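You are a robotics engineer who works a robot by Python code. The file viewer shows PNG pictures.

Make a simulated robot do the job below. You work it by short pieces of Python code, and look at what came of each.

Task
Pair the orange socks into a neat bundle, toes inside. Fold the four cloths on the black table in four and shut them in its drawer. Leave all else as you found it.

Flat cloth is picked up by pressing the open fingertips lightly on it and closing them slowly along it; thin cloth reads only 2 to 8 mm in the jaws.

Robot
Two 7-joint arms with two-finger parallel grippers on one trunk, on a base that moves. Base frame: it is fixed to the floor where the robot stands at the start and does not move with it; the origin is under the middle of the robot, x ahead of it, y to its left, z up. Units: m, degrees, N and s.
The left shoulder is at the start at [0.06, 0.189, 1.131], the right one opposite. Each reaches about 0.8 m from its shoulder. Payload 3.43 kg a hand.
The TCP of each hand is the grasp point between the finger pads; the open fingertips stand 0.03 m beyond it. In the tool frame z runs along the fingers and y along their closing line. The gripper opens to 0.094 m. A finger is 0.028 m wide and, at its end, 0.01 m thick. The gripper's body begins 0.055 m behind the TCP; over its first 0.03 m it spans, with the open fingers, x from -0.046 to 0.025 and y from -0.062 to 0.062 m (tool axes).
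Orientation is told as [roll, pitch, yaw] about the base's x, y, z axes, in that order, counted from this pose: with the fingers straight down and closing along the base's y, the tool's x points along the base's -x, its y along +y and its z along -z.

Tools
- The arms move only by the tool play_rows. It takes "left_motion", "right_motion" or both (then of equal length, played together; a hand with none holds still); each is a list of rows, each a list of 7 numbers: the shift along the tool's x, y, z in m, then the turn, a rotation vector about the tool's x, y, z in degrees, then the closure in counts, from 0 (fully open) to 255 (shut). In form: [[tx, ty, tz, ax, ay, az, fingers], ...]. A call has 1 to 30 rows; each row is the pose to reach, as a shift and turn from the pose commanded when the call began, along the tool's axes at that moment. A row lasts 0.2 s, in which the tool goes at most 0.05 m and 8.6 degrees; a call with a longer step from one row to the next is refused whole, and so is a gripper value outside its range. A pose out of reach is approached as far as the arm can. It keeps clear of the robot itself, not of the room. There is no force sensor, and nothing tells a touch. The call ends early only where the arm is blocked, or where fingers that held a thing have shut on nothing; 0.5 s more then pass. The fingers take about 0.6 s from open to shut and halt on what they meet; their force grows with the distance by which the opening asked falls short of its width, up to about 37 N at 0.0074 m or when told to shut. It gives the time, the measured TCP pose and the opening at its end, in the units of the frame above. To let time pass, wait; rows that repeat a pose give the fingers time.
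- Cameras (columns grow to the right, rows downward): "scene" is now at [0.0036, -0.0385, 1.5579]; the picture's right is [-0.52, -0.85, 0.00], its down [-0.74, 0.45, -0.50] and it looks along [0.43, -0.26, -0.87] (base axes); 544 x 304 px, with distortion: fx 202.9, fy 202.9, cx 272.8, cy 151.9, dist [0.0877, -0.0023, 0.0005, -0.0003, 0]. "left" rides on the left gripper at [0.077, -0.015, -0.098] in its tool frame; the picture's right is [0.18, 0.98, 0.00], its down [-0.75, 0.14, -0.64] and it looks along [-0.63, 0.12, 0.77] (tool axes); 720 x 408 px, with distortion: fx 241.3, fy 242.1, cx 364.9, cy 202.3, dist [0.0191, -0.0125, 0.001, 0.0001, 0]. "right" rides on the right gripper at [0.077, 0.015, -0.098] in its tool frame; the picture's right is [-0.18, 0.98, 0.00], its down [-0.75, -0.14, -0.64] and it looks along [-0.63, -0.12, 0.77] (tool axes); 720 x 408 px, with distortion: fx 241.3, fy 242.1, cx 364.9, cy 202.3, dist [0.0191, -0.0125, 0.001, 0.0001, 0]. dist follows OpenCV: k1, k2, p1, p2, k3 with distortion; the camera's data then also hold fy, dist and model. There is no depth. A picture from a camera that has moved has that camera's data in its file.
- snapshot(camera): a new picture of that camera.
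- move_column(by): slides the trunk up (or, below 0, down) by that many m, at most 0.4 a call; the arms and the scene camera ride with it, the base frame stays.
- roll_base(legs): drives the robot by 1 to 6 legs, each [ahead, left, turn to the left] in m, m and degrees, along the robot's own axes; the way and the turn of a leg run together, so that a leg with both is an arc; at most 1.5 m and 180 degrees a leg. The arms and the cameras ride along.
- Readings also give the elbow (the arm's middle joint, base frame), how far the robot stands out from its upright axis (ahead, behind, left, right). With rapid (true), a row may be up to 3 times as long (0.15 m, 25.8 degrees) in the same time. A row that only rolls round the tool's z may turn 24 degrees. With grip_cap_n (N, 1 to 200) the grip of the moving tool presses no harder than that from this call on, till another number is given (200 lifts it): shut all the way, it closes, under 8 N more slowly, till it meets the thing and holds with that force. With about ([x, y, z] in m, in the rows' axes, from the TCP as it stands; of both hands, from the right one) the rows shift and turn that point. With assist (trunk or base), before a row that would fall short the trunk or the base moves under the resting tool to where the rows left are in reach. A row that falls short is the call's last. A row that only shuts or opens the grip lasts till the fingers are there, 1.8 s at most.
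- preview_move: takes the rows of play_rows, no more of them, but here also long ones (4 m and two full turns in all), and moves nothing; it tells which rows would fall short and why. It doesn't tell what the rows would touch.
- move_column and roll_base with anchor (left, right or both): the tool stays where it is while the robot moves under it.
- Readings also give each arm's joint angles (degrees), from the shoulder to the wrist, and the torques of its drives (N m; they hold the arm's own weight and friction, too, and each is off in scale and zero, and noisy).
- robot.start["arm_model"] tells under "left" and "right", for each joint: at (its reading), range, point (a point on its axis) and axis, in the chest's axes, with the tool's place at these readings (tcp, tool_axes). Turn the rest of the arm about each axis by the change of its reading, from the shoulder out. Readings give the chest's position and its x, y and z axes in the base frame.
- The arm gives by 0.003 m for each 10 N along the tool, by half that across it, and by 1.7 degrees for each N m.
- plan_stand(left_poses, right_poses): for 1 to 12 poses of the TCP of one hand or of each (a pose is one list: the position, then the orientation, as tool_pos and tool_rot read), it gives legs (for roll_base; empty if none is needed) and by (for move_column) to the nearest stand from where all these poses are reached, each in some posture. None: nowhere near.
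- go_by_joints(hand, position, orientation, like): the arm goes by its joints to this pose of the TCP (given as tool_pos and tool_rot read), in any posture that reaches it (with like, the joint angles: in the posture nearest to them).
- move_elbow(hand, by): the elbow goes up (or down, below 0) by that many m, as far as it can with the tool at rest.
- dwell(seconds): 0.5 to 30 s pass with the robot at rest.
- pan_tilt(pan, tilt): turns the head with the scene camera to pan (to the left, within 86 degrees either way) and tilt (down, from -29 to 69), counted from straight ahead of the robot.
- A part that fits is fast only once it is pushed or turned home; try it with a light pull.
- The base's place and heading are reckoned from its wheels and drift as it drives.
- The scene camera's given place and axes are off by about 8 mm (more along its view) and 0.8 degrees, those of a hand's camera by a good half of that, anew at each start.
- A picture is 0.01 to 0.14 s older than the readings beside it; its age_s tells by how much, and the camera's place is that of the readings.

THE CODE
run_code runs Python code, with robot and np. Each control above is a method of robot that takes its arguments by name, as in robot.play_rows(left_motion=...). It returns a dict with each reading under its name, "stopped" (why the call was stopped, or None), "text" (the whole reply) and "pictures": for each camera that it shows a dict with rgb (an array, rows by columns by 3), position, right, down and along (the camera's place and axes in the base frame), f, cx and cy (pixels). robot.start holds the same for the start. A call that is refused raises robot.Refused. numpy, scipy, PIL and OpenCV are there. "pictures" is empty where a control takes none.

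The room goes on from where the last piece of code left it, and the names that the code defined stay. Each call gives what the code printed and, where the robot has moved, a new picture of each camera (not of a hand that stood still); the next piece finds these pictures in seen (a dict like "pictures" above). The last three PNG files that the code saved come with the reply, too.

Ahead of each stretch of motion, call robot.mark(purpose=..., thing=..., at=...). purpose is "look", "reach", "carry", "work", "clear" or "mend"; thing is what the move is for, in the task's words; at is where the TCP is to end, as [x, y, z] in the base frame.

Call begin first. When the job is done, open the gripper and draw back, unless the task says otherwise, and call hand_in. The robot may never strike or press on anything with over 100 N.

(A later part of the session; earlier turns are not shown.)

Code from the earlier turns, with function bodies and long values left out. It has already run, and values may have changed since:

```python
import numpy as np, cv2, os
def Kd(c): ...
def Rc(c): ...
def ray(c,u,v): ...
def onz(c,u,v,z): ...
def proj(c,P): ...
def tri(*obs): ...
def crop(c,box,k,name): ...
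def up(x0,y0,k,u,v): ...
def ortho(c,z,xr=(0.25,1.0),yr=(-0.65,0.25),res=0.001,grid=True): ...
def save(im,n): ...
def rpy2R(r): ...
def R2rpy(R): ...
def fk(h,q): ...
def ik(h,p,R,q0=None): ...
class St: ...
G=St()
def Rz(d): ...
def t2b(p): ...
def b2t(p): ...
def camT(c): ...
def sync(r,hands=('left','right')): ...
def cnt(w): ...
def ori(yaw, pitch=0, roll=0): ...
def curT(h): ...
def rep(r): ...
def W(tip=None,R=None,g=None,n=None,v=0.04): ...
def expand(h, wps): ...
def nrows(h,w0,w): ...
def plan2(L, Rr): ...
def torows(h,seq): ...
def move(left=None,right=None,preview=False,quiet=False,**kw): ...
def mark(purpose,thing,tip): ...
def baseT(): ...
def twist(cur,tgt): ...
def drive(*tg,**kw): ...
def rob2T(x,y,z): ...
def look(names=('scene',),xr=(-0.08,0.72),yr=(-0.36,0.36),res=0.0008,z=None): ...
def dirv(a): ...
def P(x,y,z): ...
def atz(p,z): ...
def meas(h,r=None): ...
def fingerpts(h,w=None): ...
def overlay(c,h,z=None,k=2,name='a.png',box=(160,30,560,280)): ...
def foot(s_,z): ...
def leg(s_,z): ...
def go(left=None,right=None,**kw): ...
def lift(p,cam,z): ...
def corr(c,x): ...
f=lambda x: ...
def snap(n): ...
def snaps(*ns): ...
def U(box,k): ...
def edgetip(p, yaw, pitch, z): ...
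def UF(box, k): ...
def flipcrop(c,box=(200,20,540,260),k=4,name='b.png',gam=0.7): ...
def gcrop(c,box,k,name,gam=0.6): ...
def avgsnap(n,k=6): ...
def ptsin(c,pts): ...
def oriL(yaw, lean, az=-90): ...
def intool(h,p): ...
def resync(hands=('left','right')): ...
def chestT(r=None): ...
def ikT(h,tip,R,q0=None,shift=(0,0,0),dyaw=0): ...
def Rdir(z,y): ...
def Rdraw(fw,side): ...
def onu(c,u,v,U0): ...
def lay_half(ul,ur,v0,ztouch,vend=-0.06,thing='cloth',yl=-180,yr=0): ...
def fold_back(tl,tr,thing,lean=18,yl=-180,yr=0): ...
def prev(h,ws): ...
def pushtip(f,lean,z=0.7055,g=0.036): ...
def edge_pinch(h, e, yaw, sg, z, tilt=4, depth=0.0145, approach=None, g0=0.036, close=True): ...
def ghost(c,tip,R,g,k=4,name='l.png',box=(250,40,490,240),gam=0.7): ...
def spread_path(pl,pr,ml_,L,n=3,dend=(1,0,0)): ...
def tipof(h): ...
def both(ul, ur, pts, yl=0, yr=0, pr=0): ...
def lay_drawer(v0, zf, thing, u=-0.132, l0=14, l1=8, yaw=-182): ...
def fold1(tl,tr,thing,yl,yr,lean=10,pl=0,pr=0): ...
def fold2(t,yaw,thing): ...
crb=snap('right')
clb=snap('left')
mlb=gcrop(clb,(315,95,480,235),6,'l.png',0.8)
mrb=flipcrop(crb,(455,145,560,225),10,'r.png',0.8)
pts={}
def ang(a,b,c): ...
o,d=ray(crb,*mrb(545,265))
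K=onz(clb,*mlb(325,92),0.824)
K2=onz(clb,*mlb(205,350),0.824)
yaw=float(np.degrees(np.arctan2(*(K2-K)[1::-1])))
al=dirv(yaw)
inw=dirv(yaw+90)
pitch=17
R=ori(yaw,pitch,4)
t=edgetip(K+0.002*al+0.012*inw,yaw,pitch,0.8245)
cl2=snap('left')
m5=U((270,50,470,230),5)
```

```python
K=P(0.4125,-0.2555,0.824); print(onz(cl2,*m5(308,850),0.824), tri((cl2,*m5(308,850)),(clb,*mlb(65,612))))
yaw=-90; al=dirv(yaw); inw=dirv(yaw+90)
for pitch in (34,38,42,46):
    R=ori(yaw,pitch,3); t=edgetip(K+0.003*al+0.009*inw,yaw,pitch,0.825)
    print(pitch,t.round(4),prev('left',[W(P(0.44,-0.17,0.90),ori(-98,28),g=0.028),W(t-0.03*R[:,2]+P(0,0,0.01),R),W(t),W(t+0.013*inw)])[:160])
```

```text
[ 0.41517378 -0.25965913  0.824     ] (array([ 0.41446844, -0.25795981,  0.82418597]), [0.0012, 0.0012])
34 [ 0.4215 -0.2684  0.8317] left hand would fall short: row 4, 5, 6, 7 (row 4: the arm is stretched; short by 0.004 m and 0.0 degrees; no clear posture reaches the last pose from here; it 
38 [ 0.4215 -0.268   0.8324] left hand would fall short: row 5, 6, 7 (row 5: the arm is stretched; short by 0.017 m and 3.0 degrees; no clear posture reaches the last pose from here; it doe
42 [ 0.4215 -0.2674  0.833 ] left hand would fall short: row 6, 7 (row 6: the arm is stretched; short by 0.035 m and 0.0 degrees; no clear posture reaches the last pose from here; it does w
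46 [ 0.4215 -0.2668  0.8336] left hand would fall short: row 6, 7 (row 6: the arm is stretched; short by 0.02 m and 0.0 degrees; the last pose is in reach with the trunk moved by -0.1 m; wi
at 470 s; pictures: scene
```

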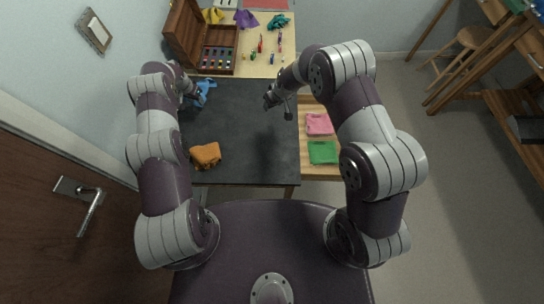

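```python
K=P(0.4619,-0.1165,0.824); yaw=-107.4; al=dirv(yaw); inw=dirv(yaw+90)
R=ori(yaw,17,4); t=edgetip(K+0.002*al+0.011*inw,yaw,17,0.8255)
r=go(left=[W(t,R,v=0.014),W(t+0.009*inw,g=0.014,n=3),W(t+0.015*inw,g=0,n=2)])
if G.last['left_opening']>0.001:
    mark('carry','blue cloth',P(0.25,0.07,0.84))
    r=go(left=[W(P(0.465,-0.115,0.845),v=0.018),W(P(0.33,0.0,0.845),ori(-100,8),v=0.03),W(P(0.25,0.075,0.838),ori(-95,2),v=0.025)],
         right=[W(P(0.10,-0.01,0.955),ori(-60,26),n=2),W(P(0.04,0.0,0.96),ori(-55,30)),W(P(0.0,0.0,0.96),ori(-50,32))])
cs=snap('scene'); cl=snap('left'); cr=snap('right')
ms=gcrop(cs,(180,80,290,170),9,'s.png',0.8)
ml=gcrop(cl,(300,40,620,260),3,'l.png',0.8)
```

```text
left tip [ 0.4823 -0.1383  0.8309] rpyT [   4.1  -16.9 -107.5] open 0.0025 err [-0.4 -1.2  1.9] 0.2 q [17.6, 87.4, -3.5, 35.1, 8.6, 44.9, -39.2]
right tip [ 0.1195 -0.0213  0.9511] rpyT [ -0.2 -25.2 -60.4] open 0.0501 err [-0.4 -1.1  1. ] 0.6 q [-17.8, 30.4, 31.4, 78.1, 18.5, 16.0, -29.0]
t 471.7 chest z 1.1679
left tip [0.2499 0.0748 0.8387] rpyT [  0.2  -2.  -95.1] open 0.0025 err [-0.2 -0.2  0.7] 0.2 q [-9.1, 44.3, 22.9, 91.1, -1.0, 19.8, 5.5]
right tip [-7.000e-04 -3.000e-04  9.609e-01] rpyT [  0.2 -32.1 -50.4] open 0.0501 err [-0.7 -0.2  0.9] 0.4 q [2.5, 9.2, 62.3, 67.9, 54.9, 26.3, -89.9]
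t 475.3 chest z 1.1691
at 475 s; pictures: scene, right, left, s.png, l.png
```

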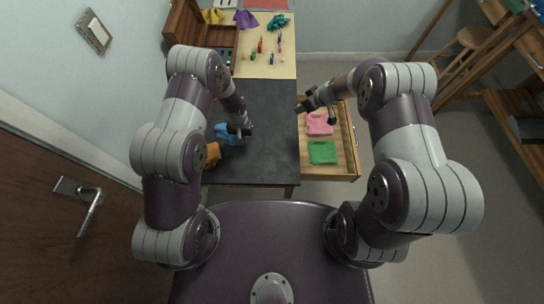

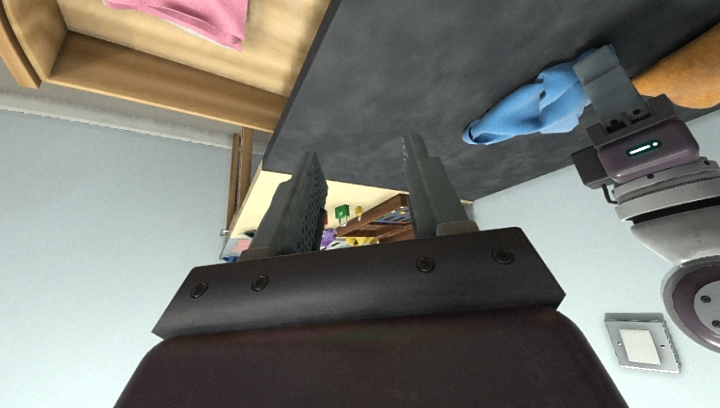

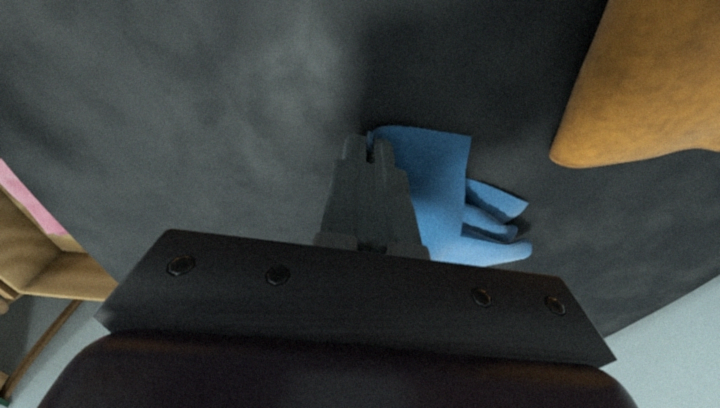

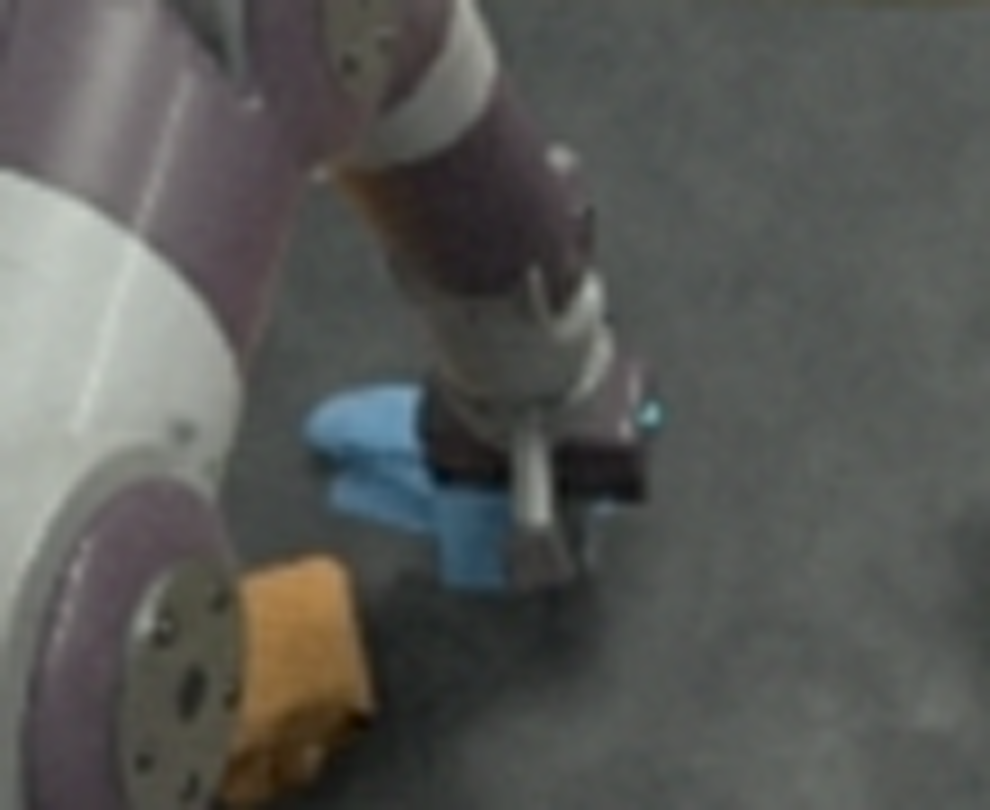

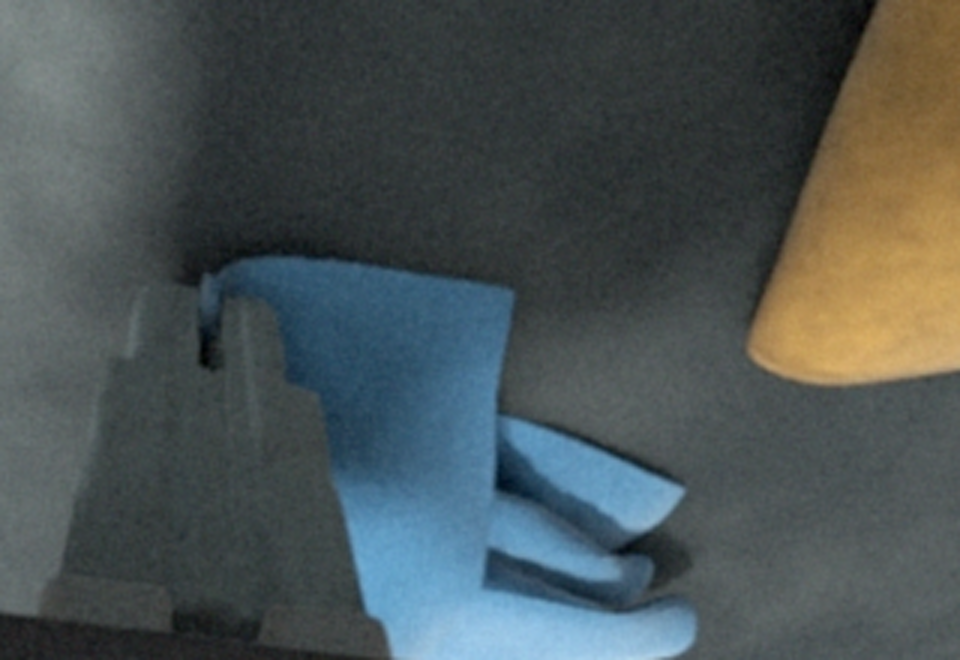

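```python
clv=cl; V0=onz(cl,471,137,0.825); V1=onz(cl,465,178,0.828); print(V0,V1)
mark('reach','blue cloth',V0)
r=go(left=[W(P(0.24,0.075,0.84),g=0.028,n=3),W(P(0.245,0.08,0.875),v=0.018),W(atz(V0+P(-0.012,-0.008,0),0.865),ori(-90,0,-3),g=0.032,v=0.025)])
cl=snap('left'); ml=gcrop(cl,(270,40,500,230),4.5,'l.png',0.7)
```

```text
[0.31526149 0.08908602 0.825     ] [0.32163826 0.05995944 0.828     ]
left tip [0.3037 0.0819 0.8652] rpyT [ -3.   -0.2 -90.2] open 0.0315 err [0.5 0.9 0.2] 0.3 q [0.2, 39.5, 22.9, 94.0, 7.4, 23.5, -6.5]
right tip [-2.00e-04 -2.00e-04  9.61e-01] rpyT [  0.1 -32.1 -50.4] open 0.0501 err [-0.2 -0.1  1. ] 0.4 q [2.5, 9.2, 62.3, 67.8, 54.9, 26.3, -89.9]
t 477.3 chest z 1.1691
at 477 s; pictures: scene, left, l.png
```

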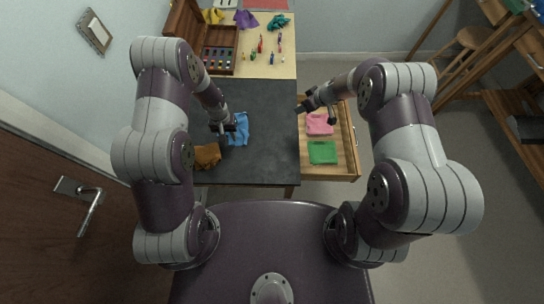

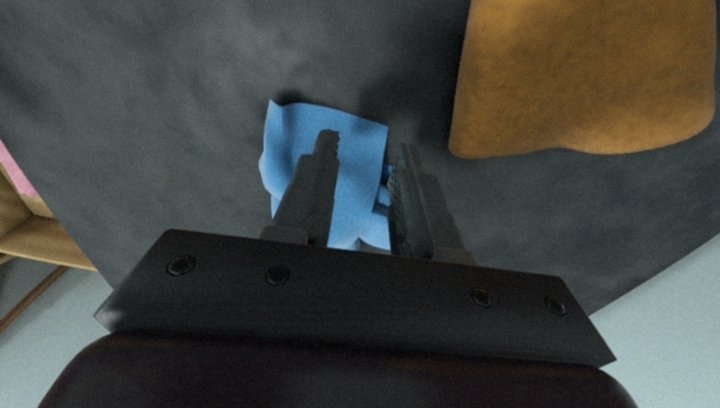

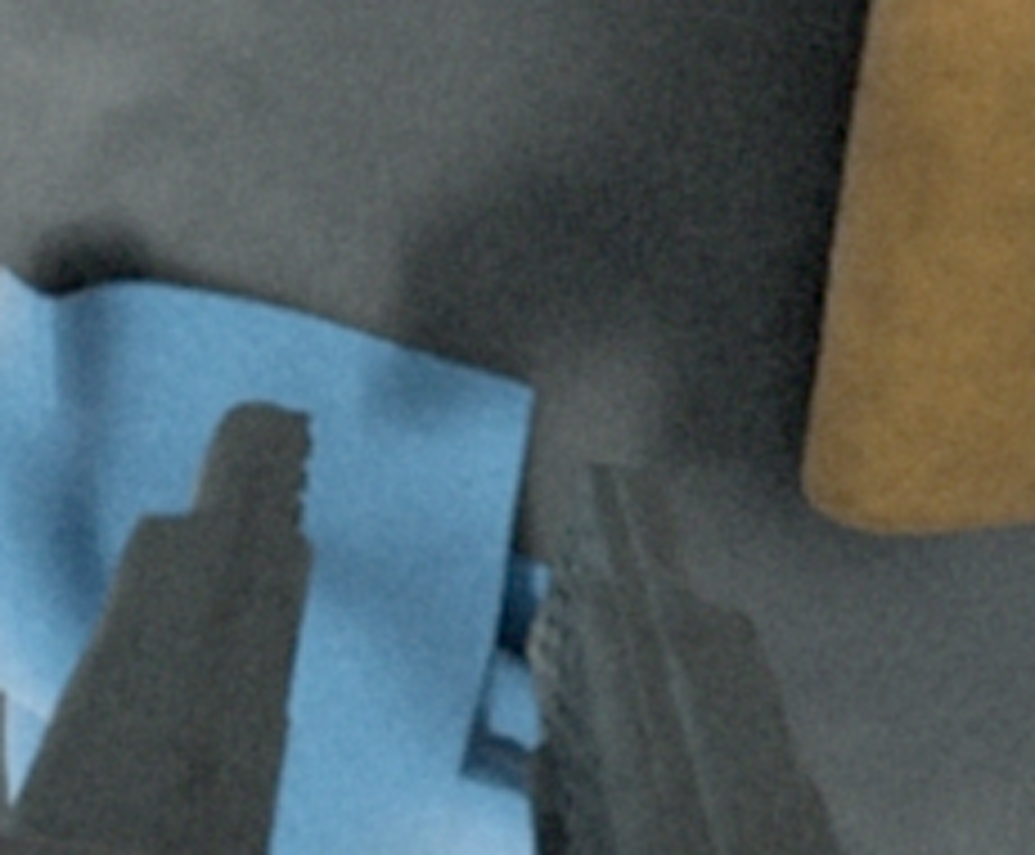

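```python
V=onz(cl,*ml(531,387),0.824); V1=onz(cl,*ml(510,555),0.828); Ul=onz(cl,*ml(520,557),0.824); print(V,V1,Ul)
yaw=-88
ws=edge_pinch('left',V+0.011*dirv(yaw),yaw,-1,0.8225,tilt=3,depth=0.012,g0=0.032)
ws[1]['tip']=ws[0]['tip']-0.009*dirv(yaw+90); ws[2]['tip']=ws[0]['tip']-0.015*dirv(yaw+90)
r=go(left=ws)
cl=snap('left'); ml=gcrop(cl,(270,60,470,230),4.5,'l0.png',0.7)
if G.last['left_opening']>0.001:
    mark('work','blue cloth',P(0.22,-0.04,1.2))
    r=go(left=[W(P(0.28,0.06,0.88),ori(-90,2,-2),v=0.02),W(P(0.26,0.01,1.04),oriL(-90,10,-95),v=0.04),W(P(0.23,-0.035,1.2),oriL(-90,24,-97),v=0.04)],
         right=[W(P(0.0,0.01,0.96),ori(-50,34),n=2),W(P(0.05,0.04,0.97),ori(-49,44)),W(P(0.10,0.075,0.98),ori(-46,52))])
    robot.dwell(seconds=0.8)
    cs=snap('scene'); cr=snap('right'); cl=snap('left')
    mr=flipcrop(cr,(270,40,450,260),5,'r.png')
    ms=gcrop(cs,(210,55,285,135),12,'s.png',0.8)
```

```text
[0.31630637 0.08907786 0.824     ] [0.31952823 0.06043633 0.828     ] [0.32193728 0.05814213 0.824     ]
left tip [0.2898 0.0769 0.8239] rpyT [ -2.9  -0.3 -88.1] open 0.0024 err [ 0.  -0.1  1.4] 0.3 q [-1.7, 46.1, 24.0, 89.5, 8.5, 20.1, -3.7]
right tip [-5.000e-04 -1.000e-04  9.609e-01] rpyT [  0.2 -32.1 -50.4] open 0.0501 err [-0.6 -0.   0.9] 0.4 q [2.5, 9.2, 62.3, 67.8, 54.9, 26.3, -89.9]
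t 479.6 chest z 1.1689
left tip [ 0.2284 -0.0341  1.2007] rpyT [ -2.8 -23.8 -89.6] open 0.0024 err [-1.7  0.8  0.7] 0.3 q [-10.0, 20.6, 5.2, 77.8, -2.1, 52.4, 11.4]
right tip [0.1002 0.0738 0.9811] rpyT [ -0.4 -52.  -45.8] open 0.0501 err [ 0.3 -1.1  1.1] 0.3 q [-7.2, -17.6, 87.6, 79.8, 116.5, 32.0, -145.7]
t 483.0 chest z 1.1697
at 484 s; pictures: scene, right, left, l0.png, r.png, s.png
```

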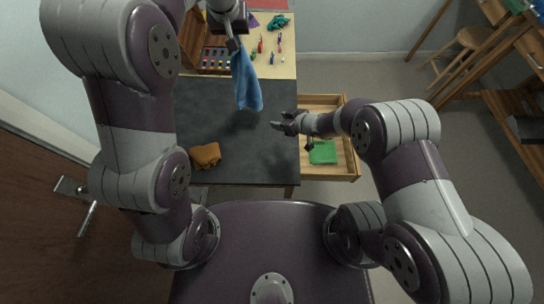

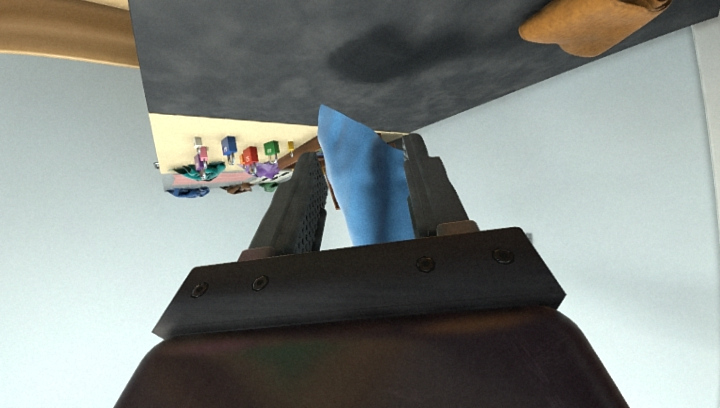

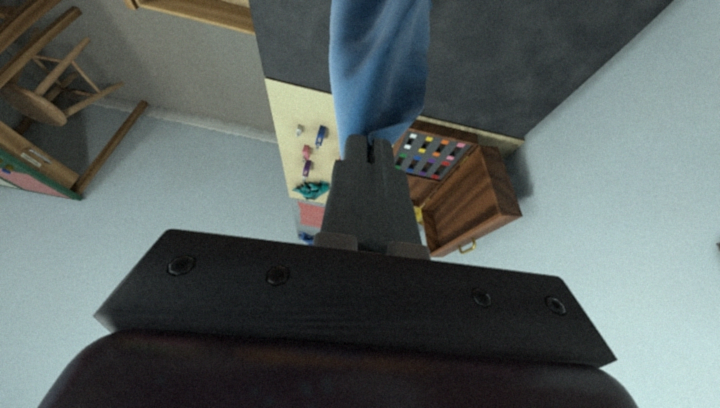

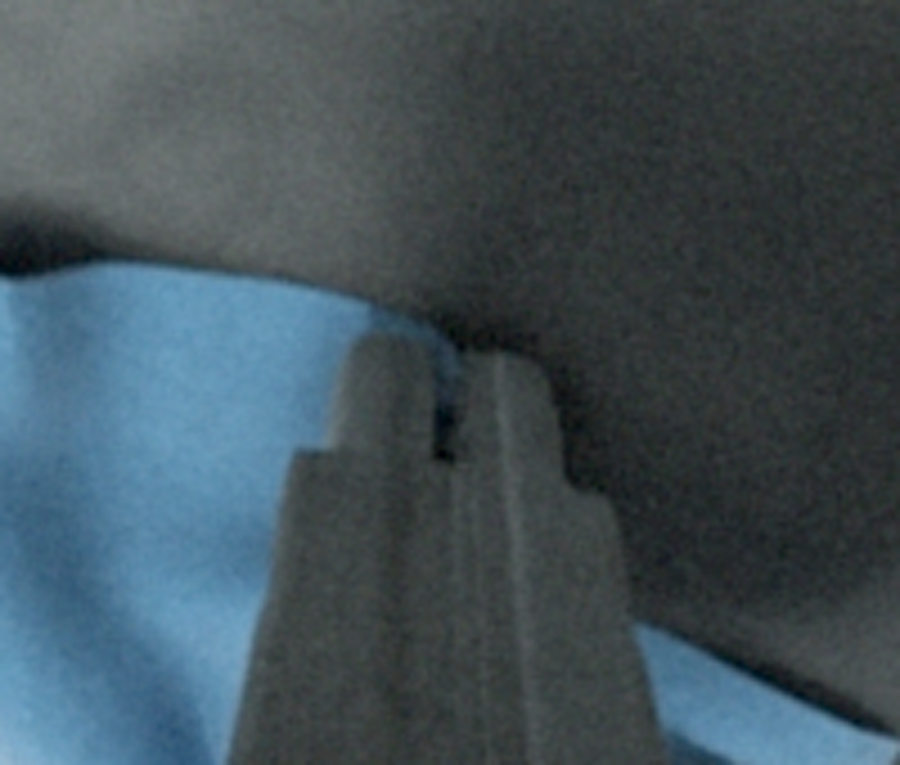

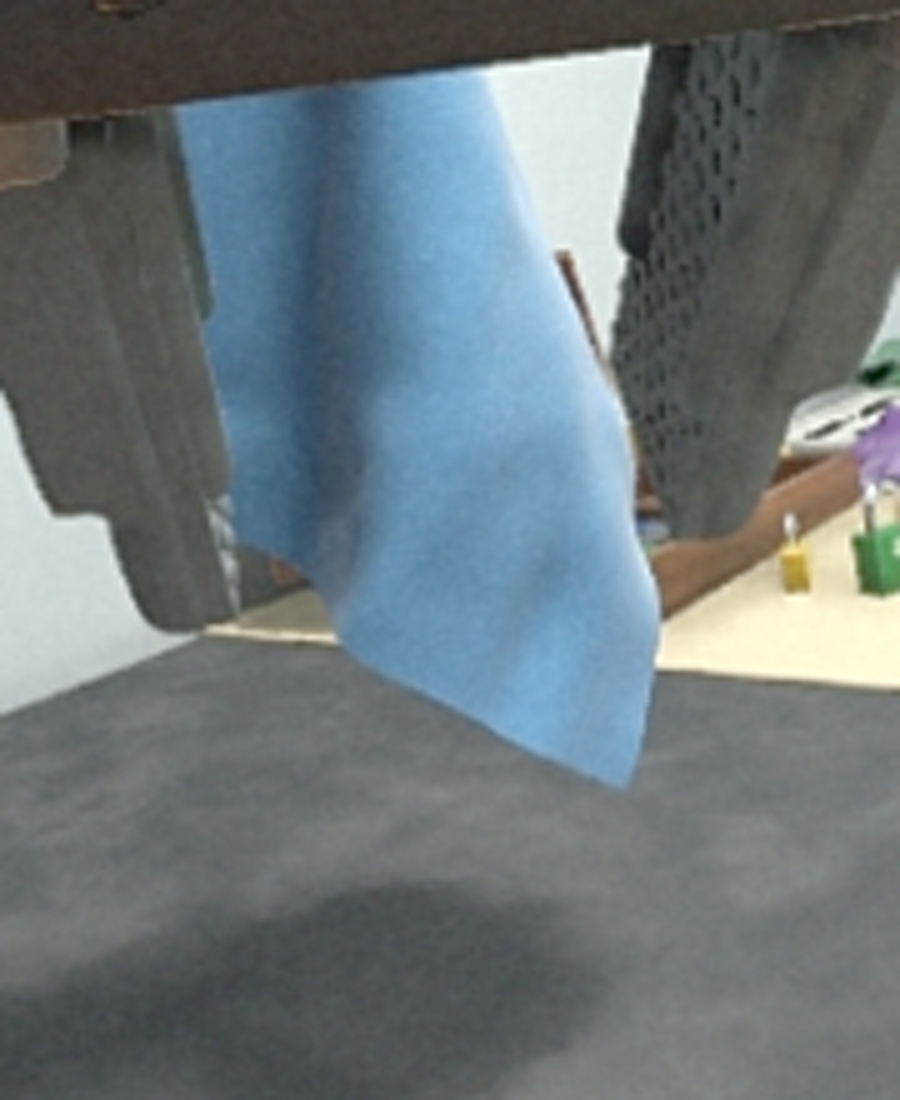

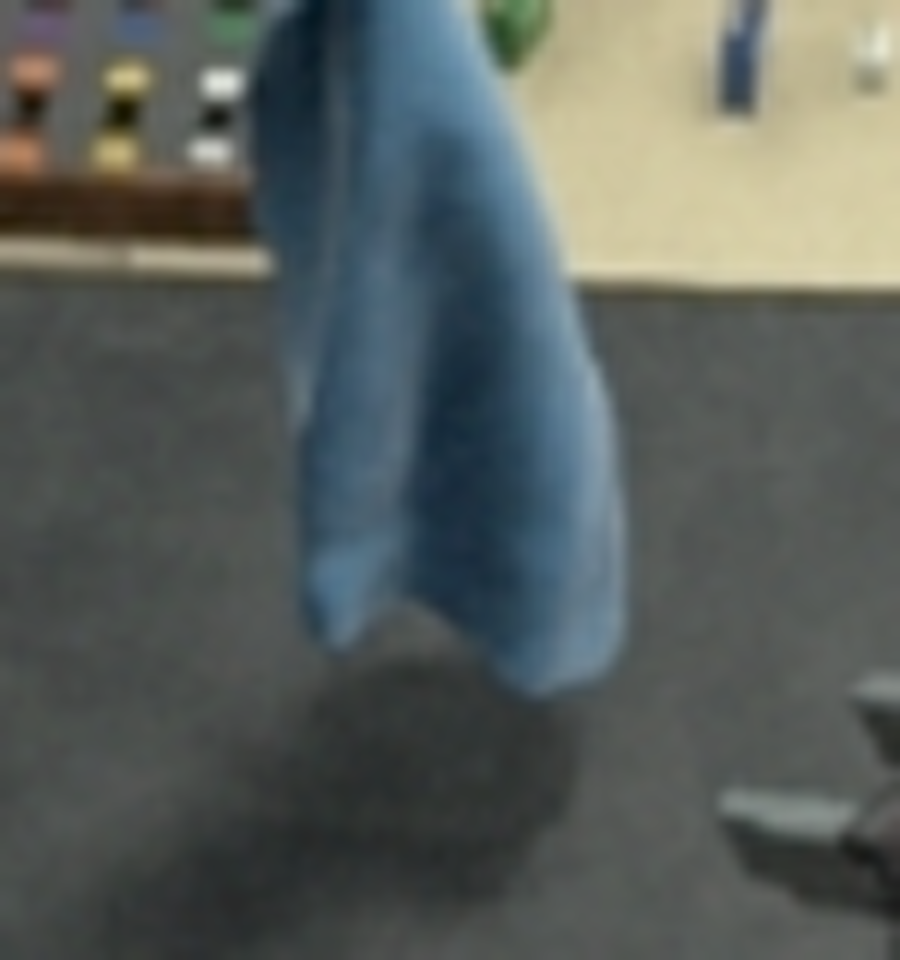

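```python
r=go(left=[W(P(0.225,-0.02,1.195),oriL(-185,22,-97),v=0.02)])
robot.dwell(seconds=0.8)
cs=snap('scene'); cr=snap('right'); cl=snap('left')
mr=flipcrop(cr,(270,40,470,260),5,'r.png')
ms=gcrop(cs,(210,55,285,135),12,'s.png',0.8)
ml=gcrop(cl,(160,0,460,240),3.5,'l.png',0.6)
```

```text
left tip [ 0.2234 -0.0194  1.1953] rpyT [ 21.9  -0.7 175. ] open 0.0024 err [-1.7  0.5  0.3] 0.2 q [-10.9, 19.2, 6.1, 79.3, -2.2, 53.5, -82.4]
right tip [0.1    0.0736 0.9811] rpyT [ -0.4 -52.  -45.9] open 0.0501 err [ 0.1 -1.2  1.1] 0.3 q [-7.2, -17.6, 87.6, 79.8, 116.4, 32.0, -145.6]
t 489.8 chest z 1.1696
at 491 s; pictures: scene, left, r.png, s.png, l.png
```

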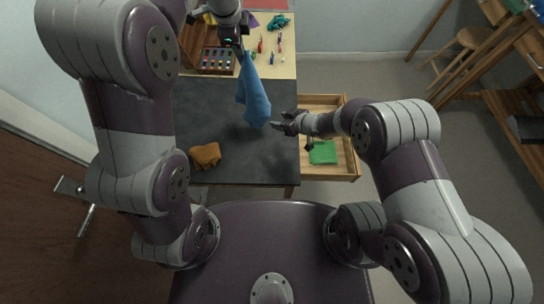

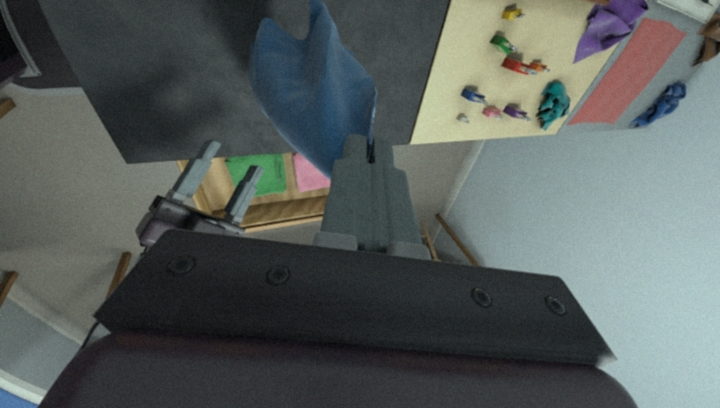

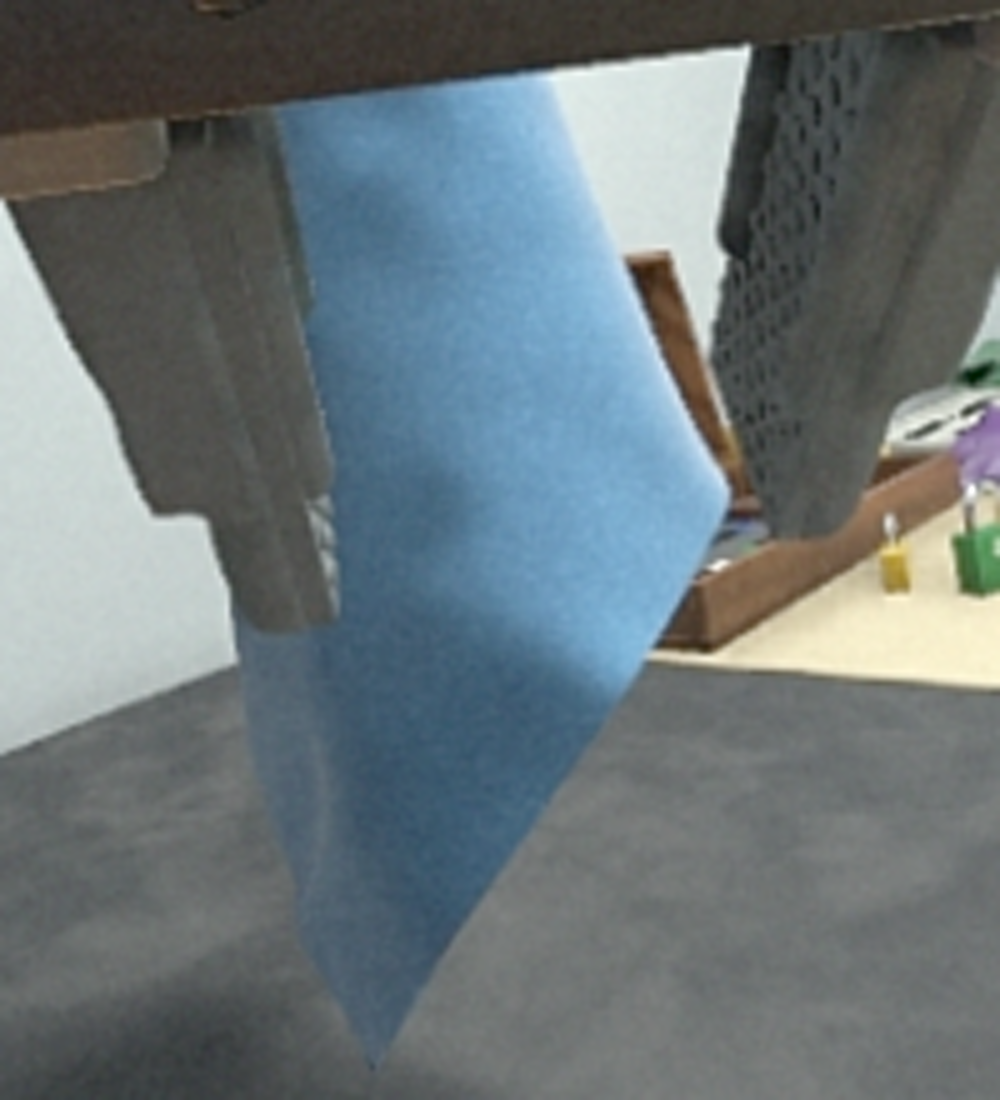

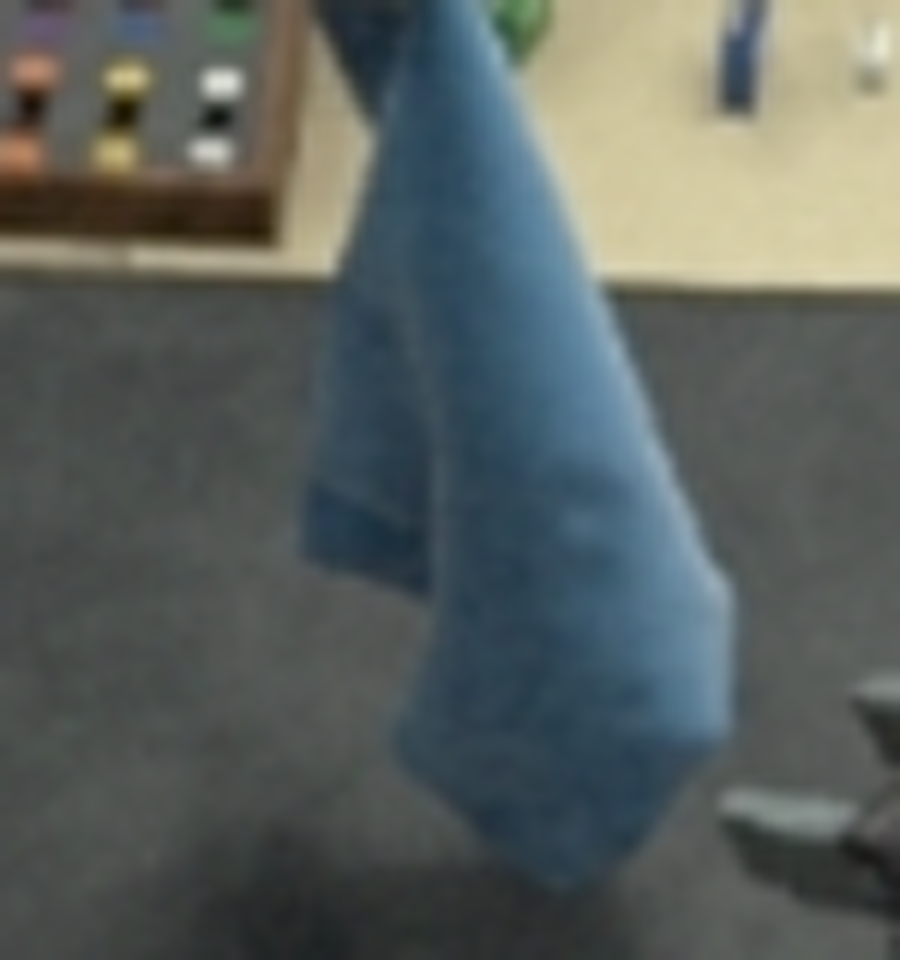

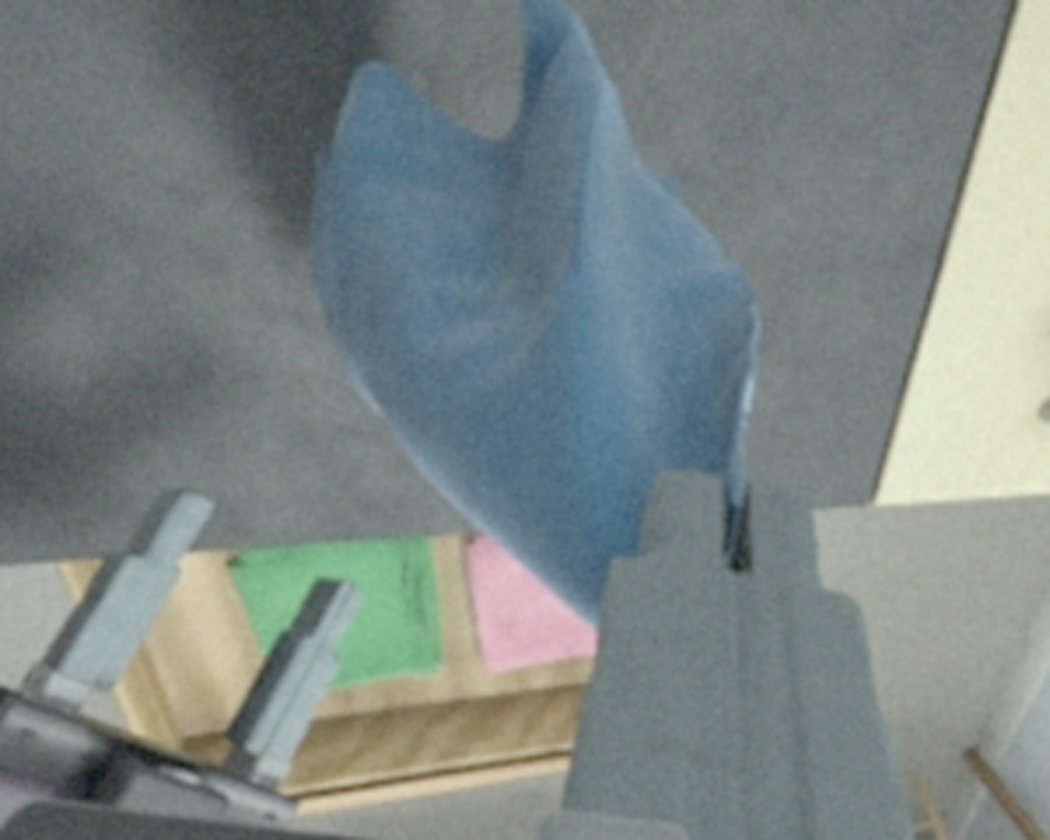

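```python
r=go(left=[W(P(0.228,-0.025,1.197),oriL(-110,23,-97)),W(P(0.235,-0.03,1.197),oriL(-38,24,-95))])
robot.dwell(seconds=0.8)
cs=snap('scene'); cr=snap('right'); cl=snap('left')
mr=flipcrop(cr,(270,40,470,260),5,'r.png')
ms=gcrop(cs,(210,55,285,135),12,'s.png',0.8)
ml=gcrop(cl,(260,0,560,240),3.5,'l.png',0.6)
```

```text
left tip [ 0.2339 -0.029   1.1973] rpyT [-20.3 -13.  -35.7] open 0.0022 err [-1.2  1.   0.3] 0.3 q [-9.9, 18.4, 7.7, 78.6, -3.2, 51.4, 63.9]
right tip [0.1001 0.0738 0.9812] rpyT [ -0.4 -52.  -45.9] open 0.0501 err [ 0.2 -1.   1.2] 0.3 q [-7.2, -17.6, 87.6, 79.8, 116.4, 32.0, -145.6]
t 495.0 chest z 1.1696
at 496 s; pictures: scene, left, r.png, s.png, l.png
```

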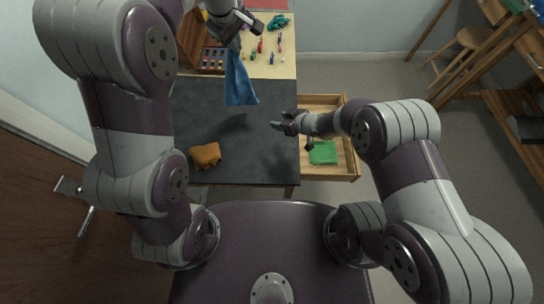

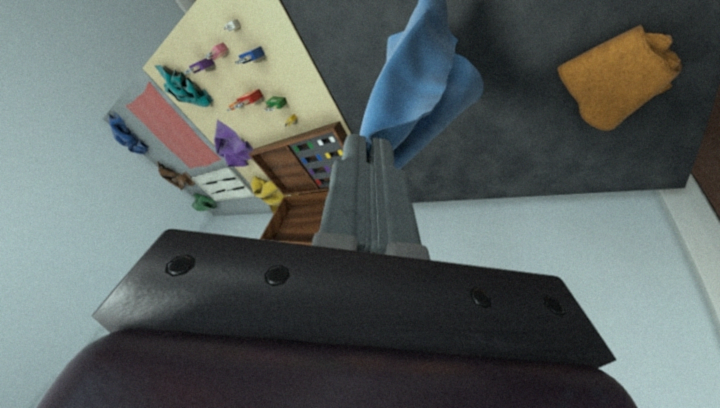

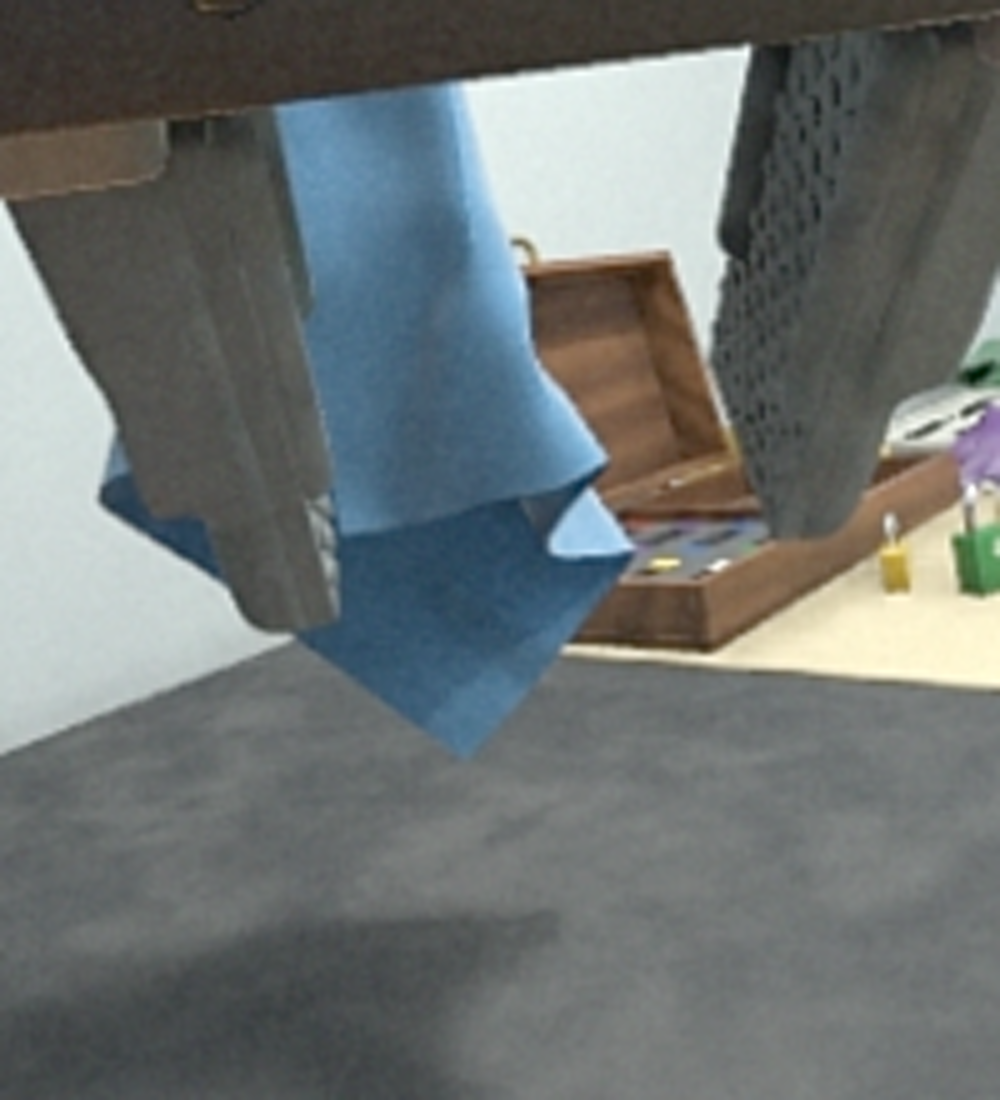

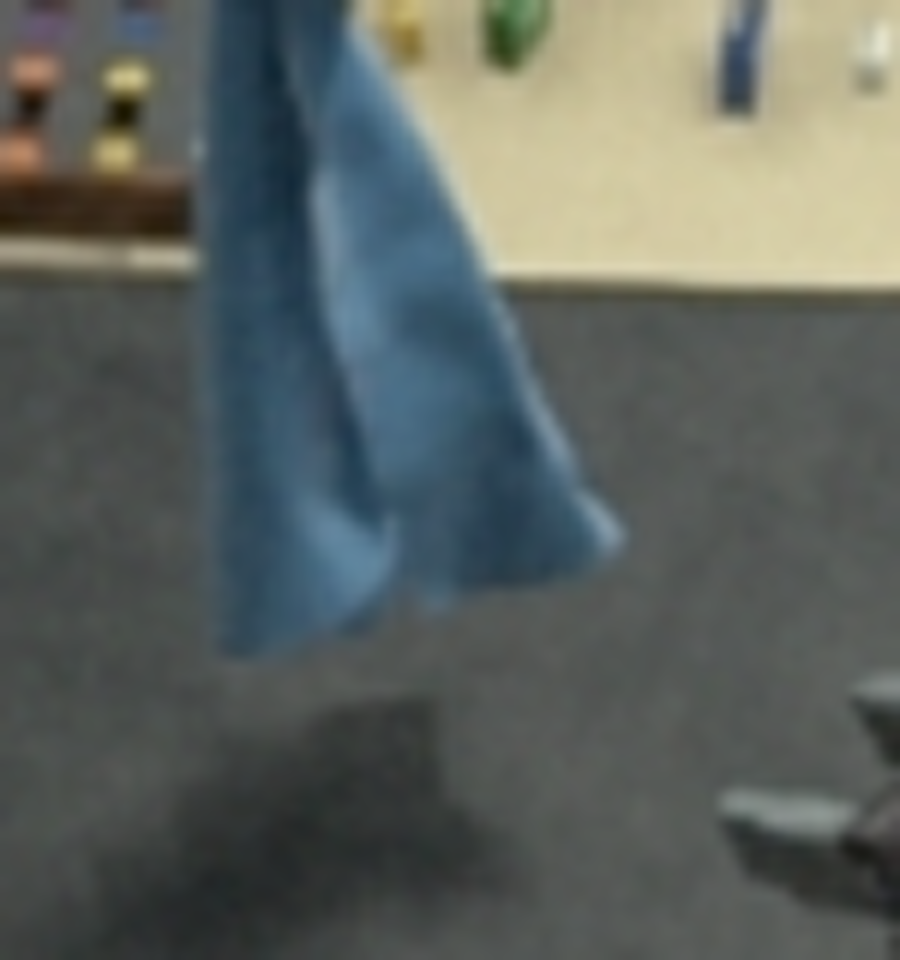

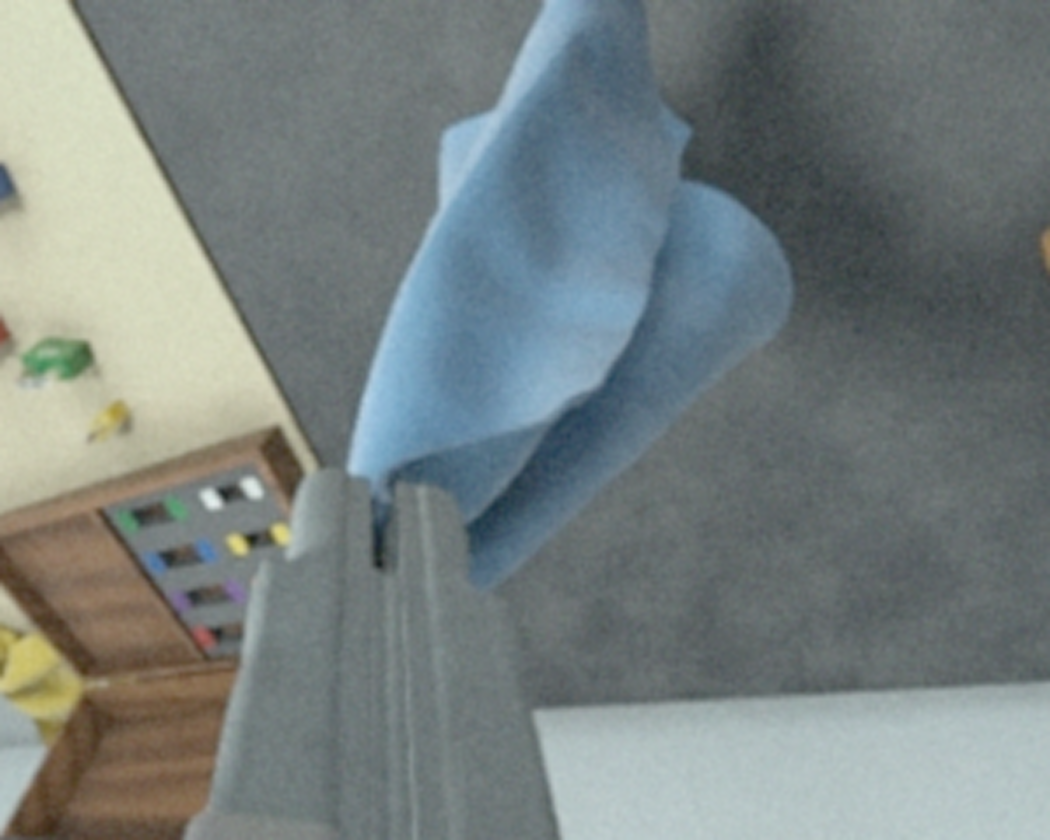

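```python
r=go(left=[W(P(0.23,-0.04,1.2),oriL(-110,26,-97)),W(P(0.225,-0.05,1.203),oriL(-175,32,-95))],quiet=True)
r=go(left=[W(P(0.22,-0.07,1.205),oriL(-255,45,-88))])
robot.dwell(seconds=0.8)
cs=snap('scene'); cr=snap('right'); cl=snap('left')
mr=flipcrop(cr,(270,40,470,260),5,'r.png')
ms=gcrop(cs,(210,45,285,125),12,'s.png',0.8)
ml=gcrop(cl,(220,60,520,300),3.5,'l.png',0.6)
```

```text
left tip [ 0.2182 -0.0701  1.2053] rpyT [ 12.5  43.8 110. ] open 0.0024 err [-1.9 -0.   0.2] 0.3 q [-14.8, 13.5, 12.5, 88.4, -30.9, 24.9, -126.1]
right tip [0.0999 0.0738 0.9811] rpyT [ -0.4 -52.  -45.9] open 0.0501 err [ 0.1 -1.1  1.1] 0.3 q [-7.2, -17.6, 87.6, 79.8, 116.4, 32.0, -145.6]
t 505.9 chest z 1.1696
at 507 s; pictures: scene, left, r.png, s.png, l.png
```

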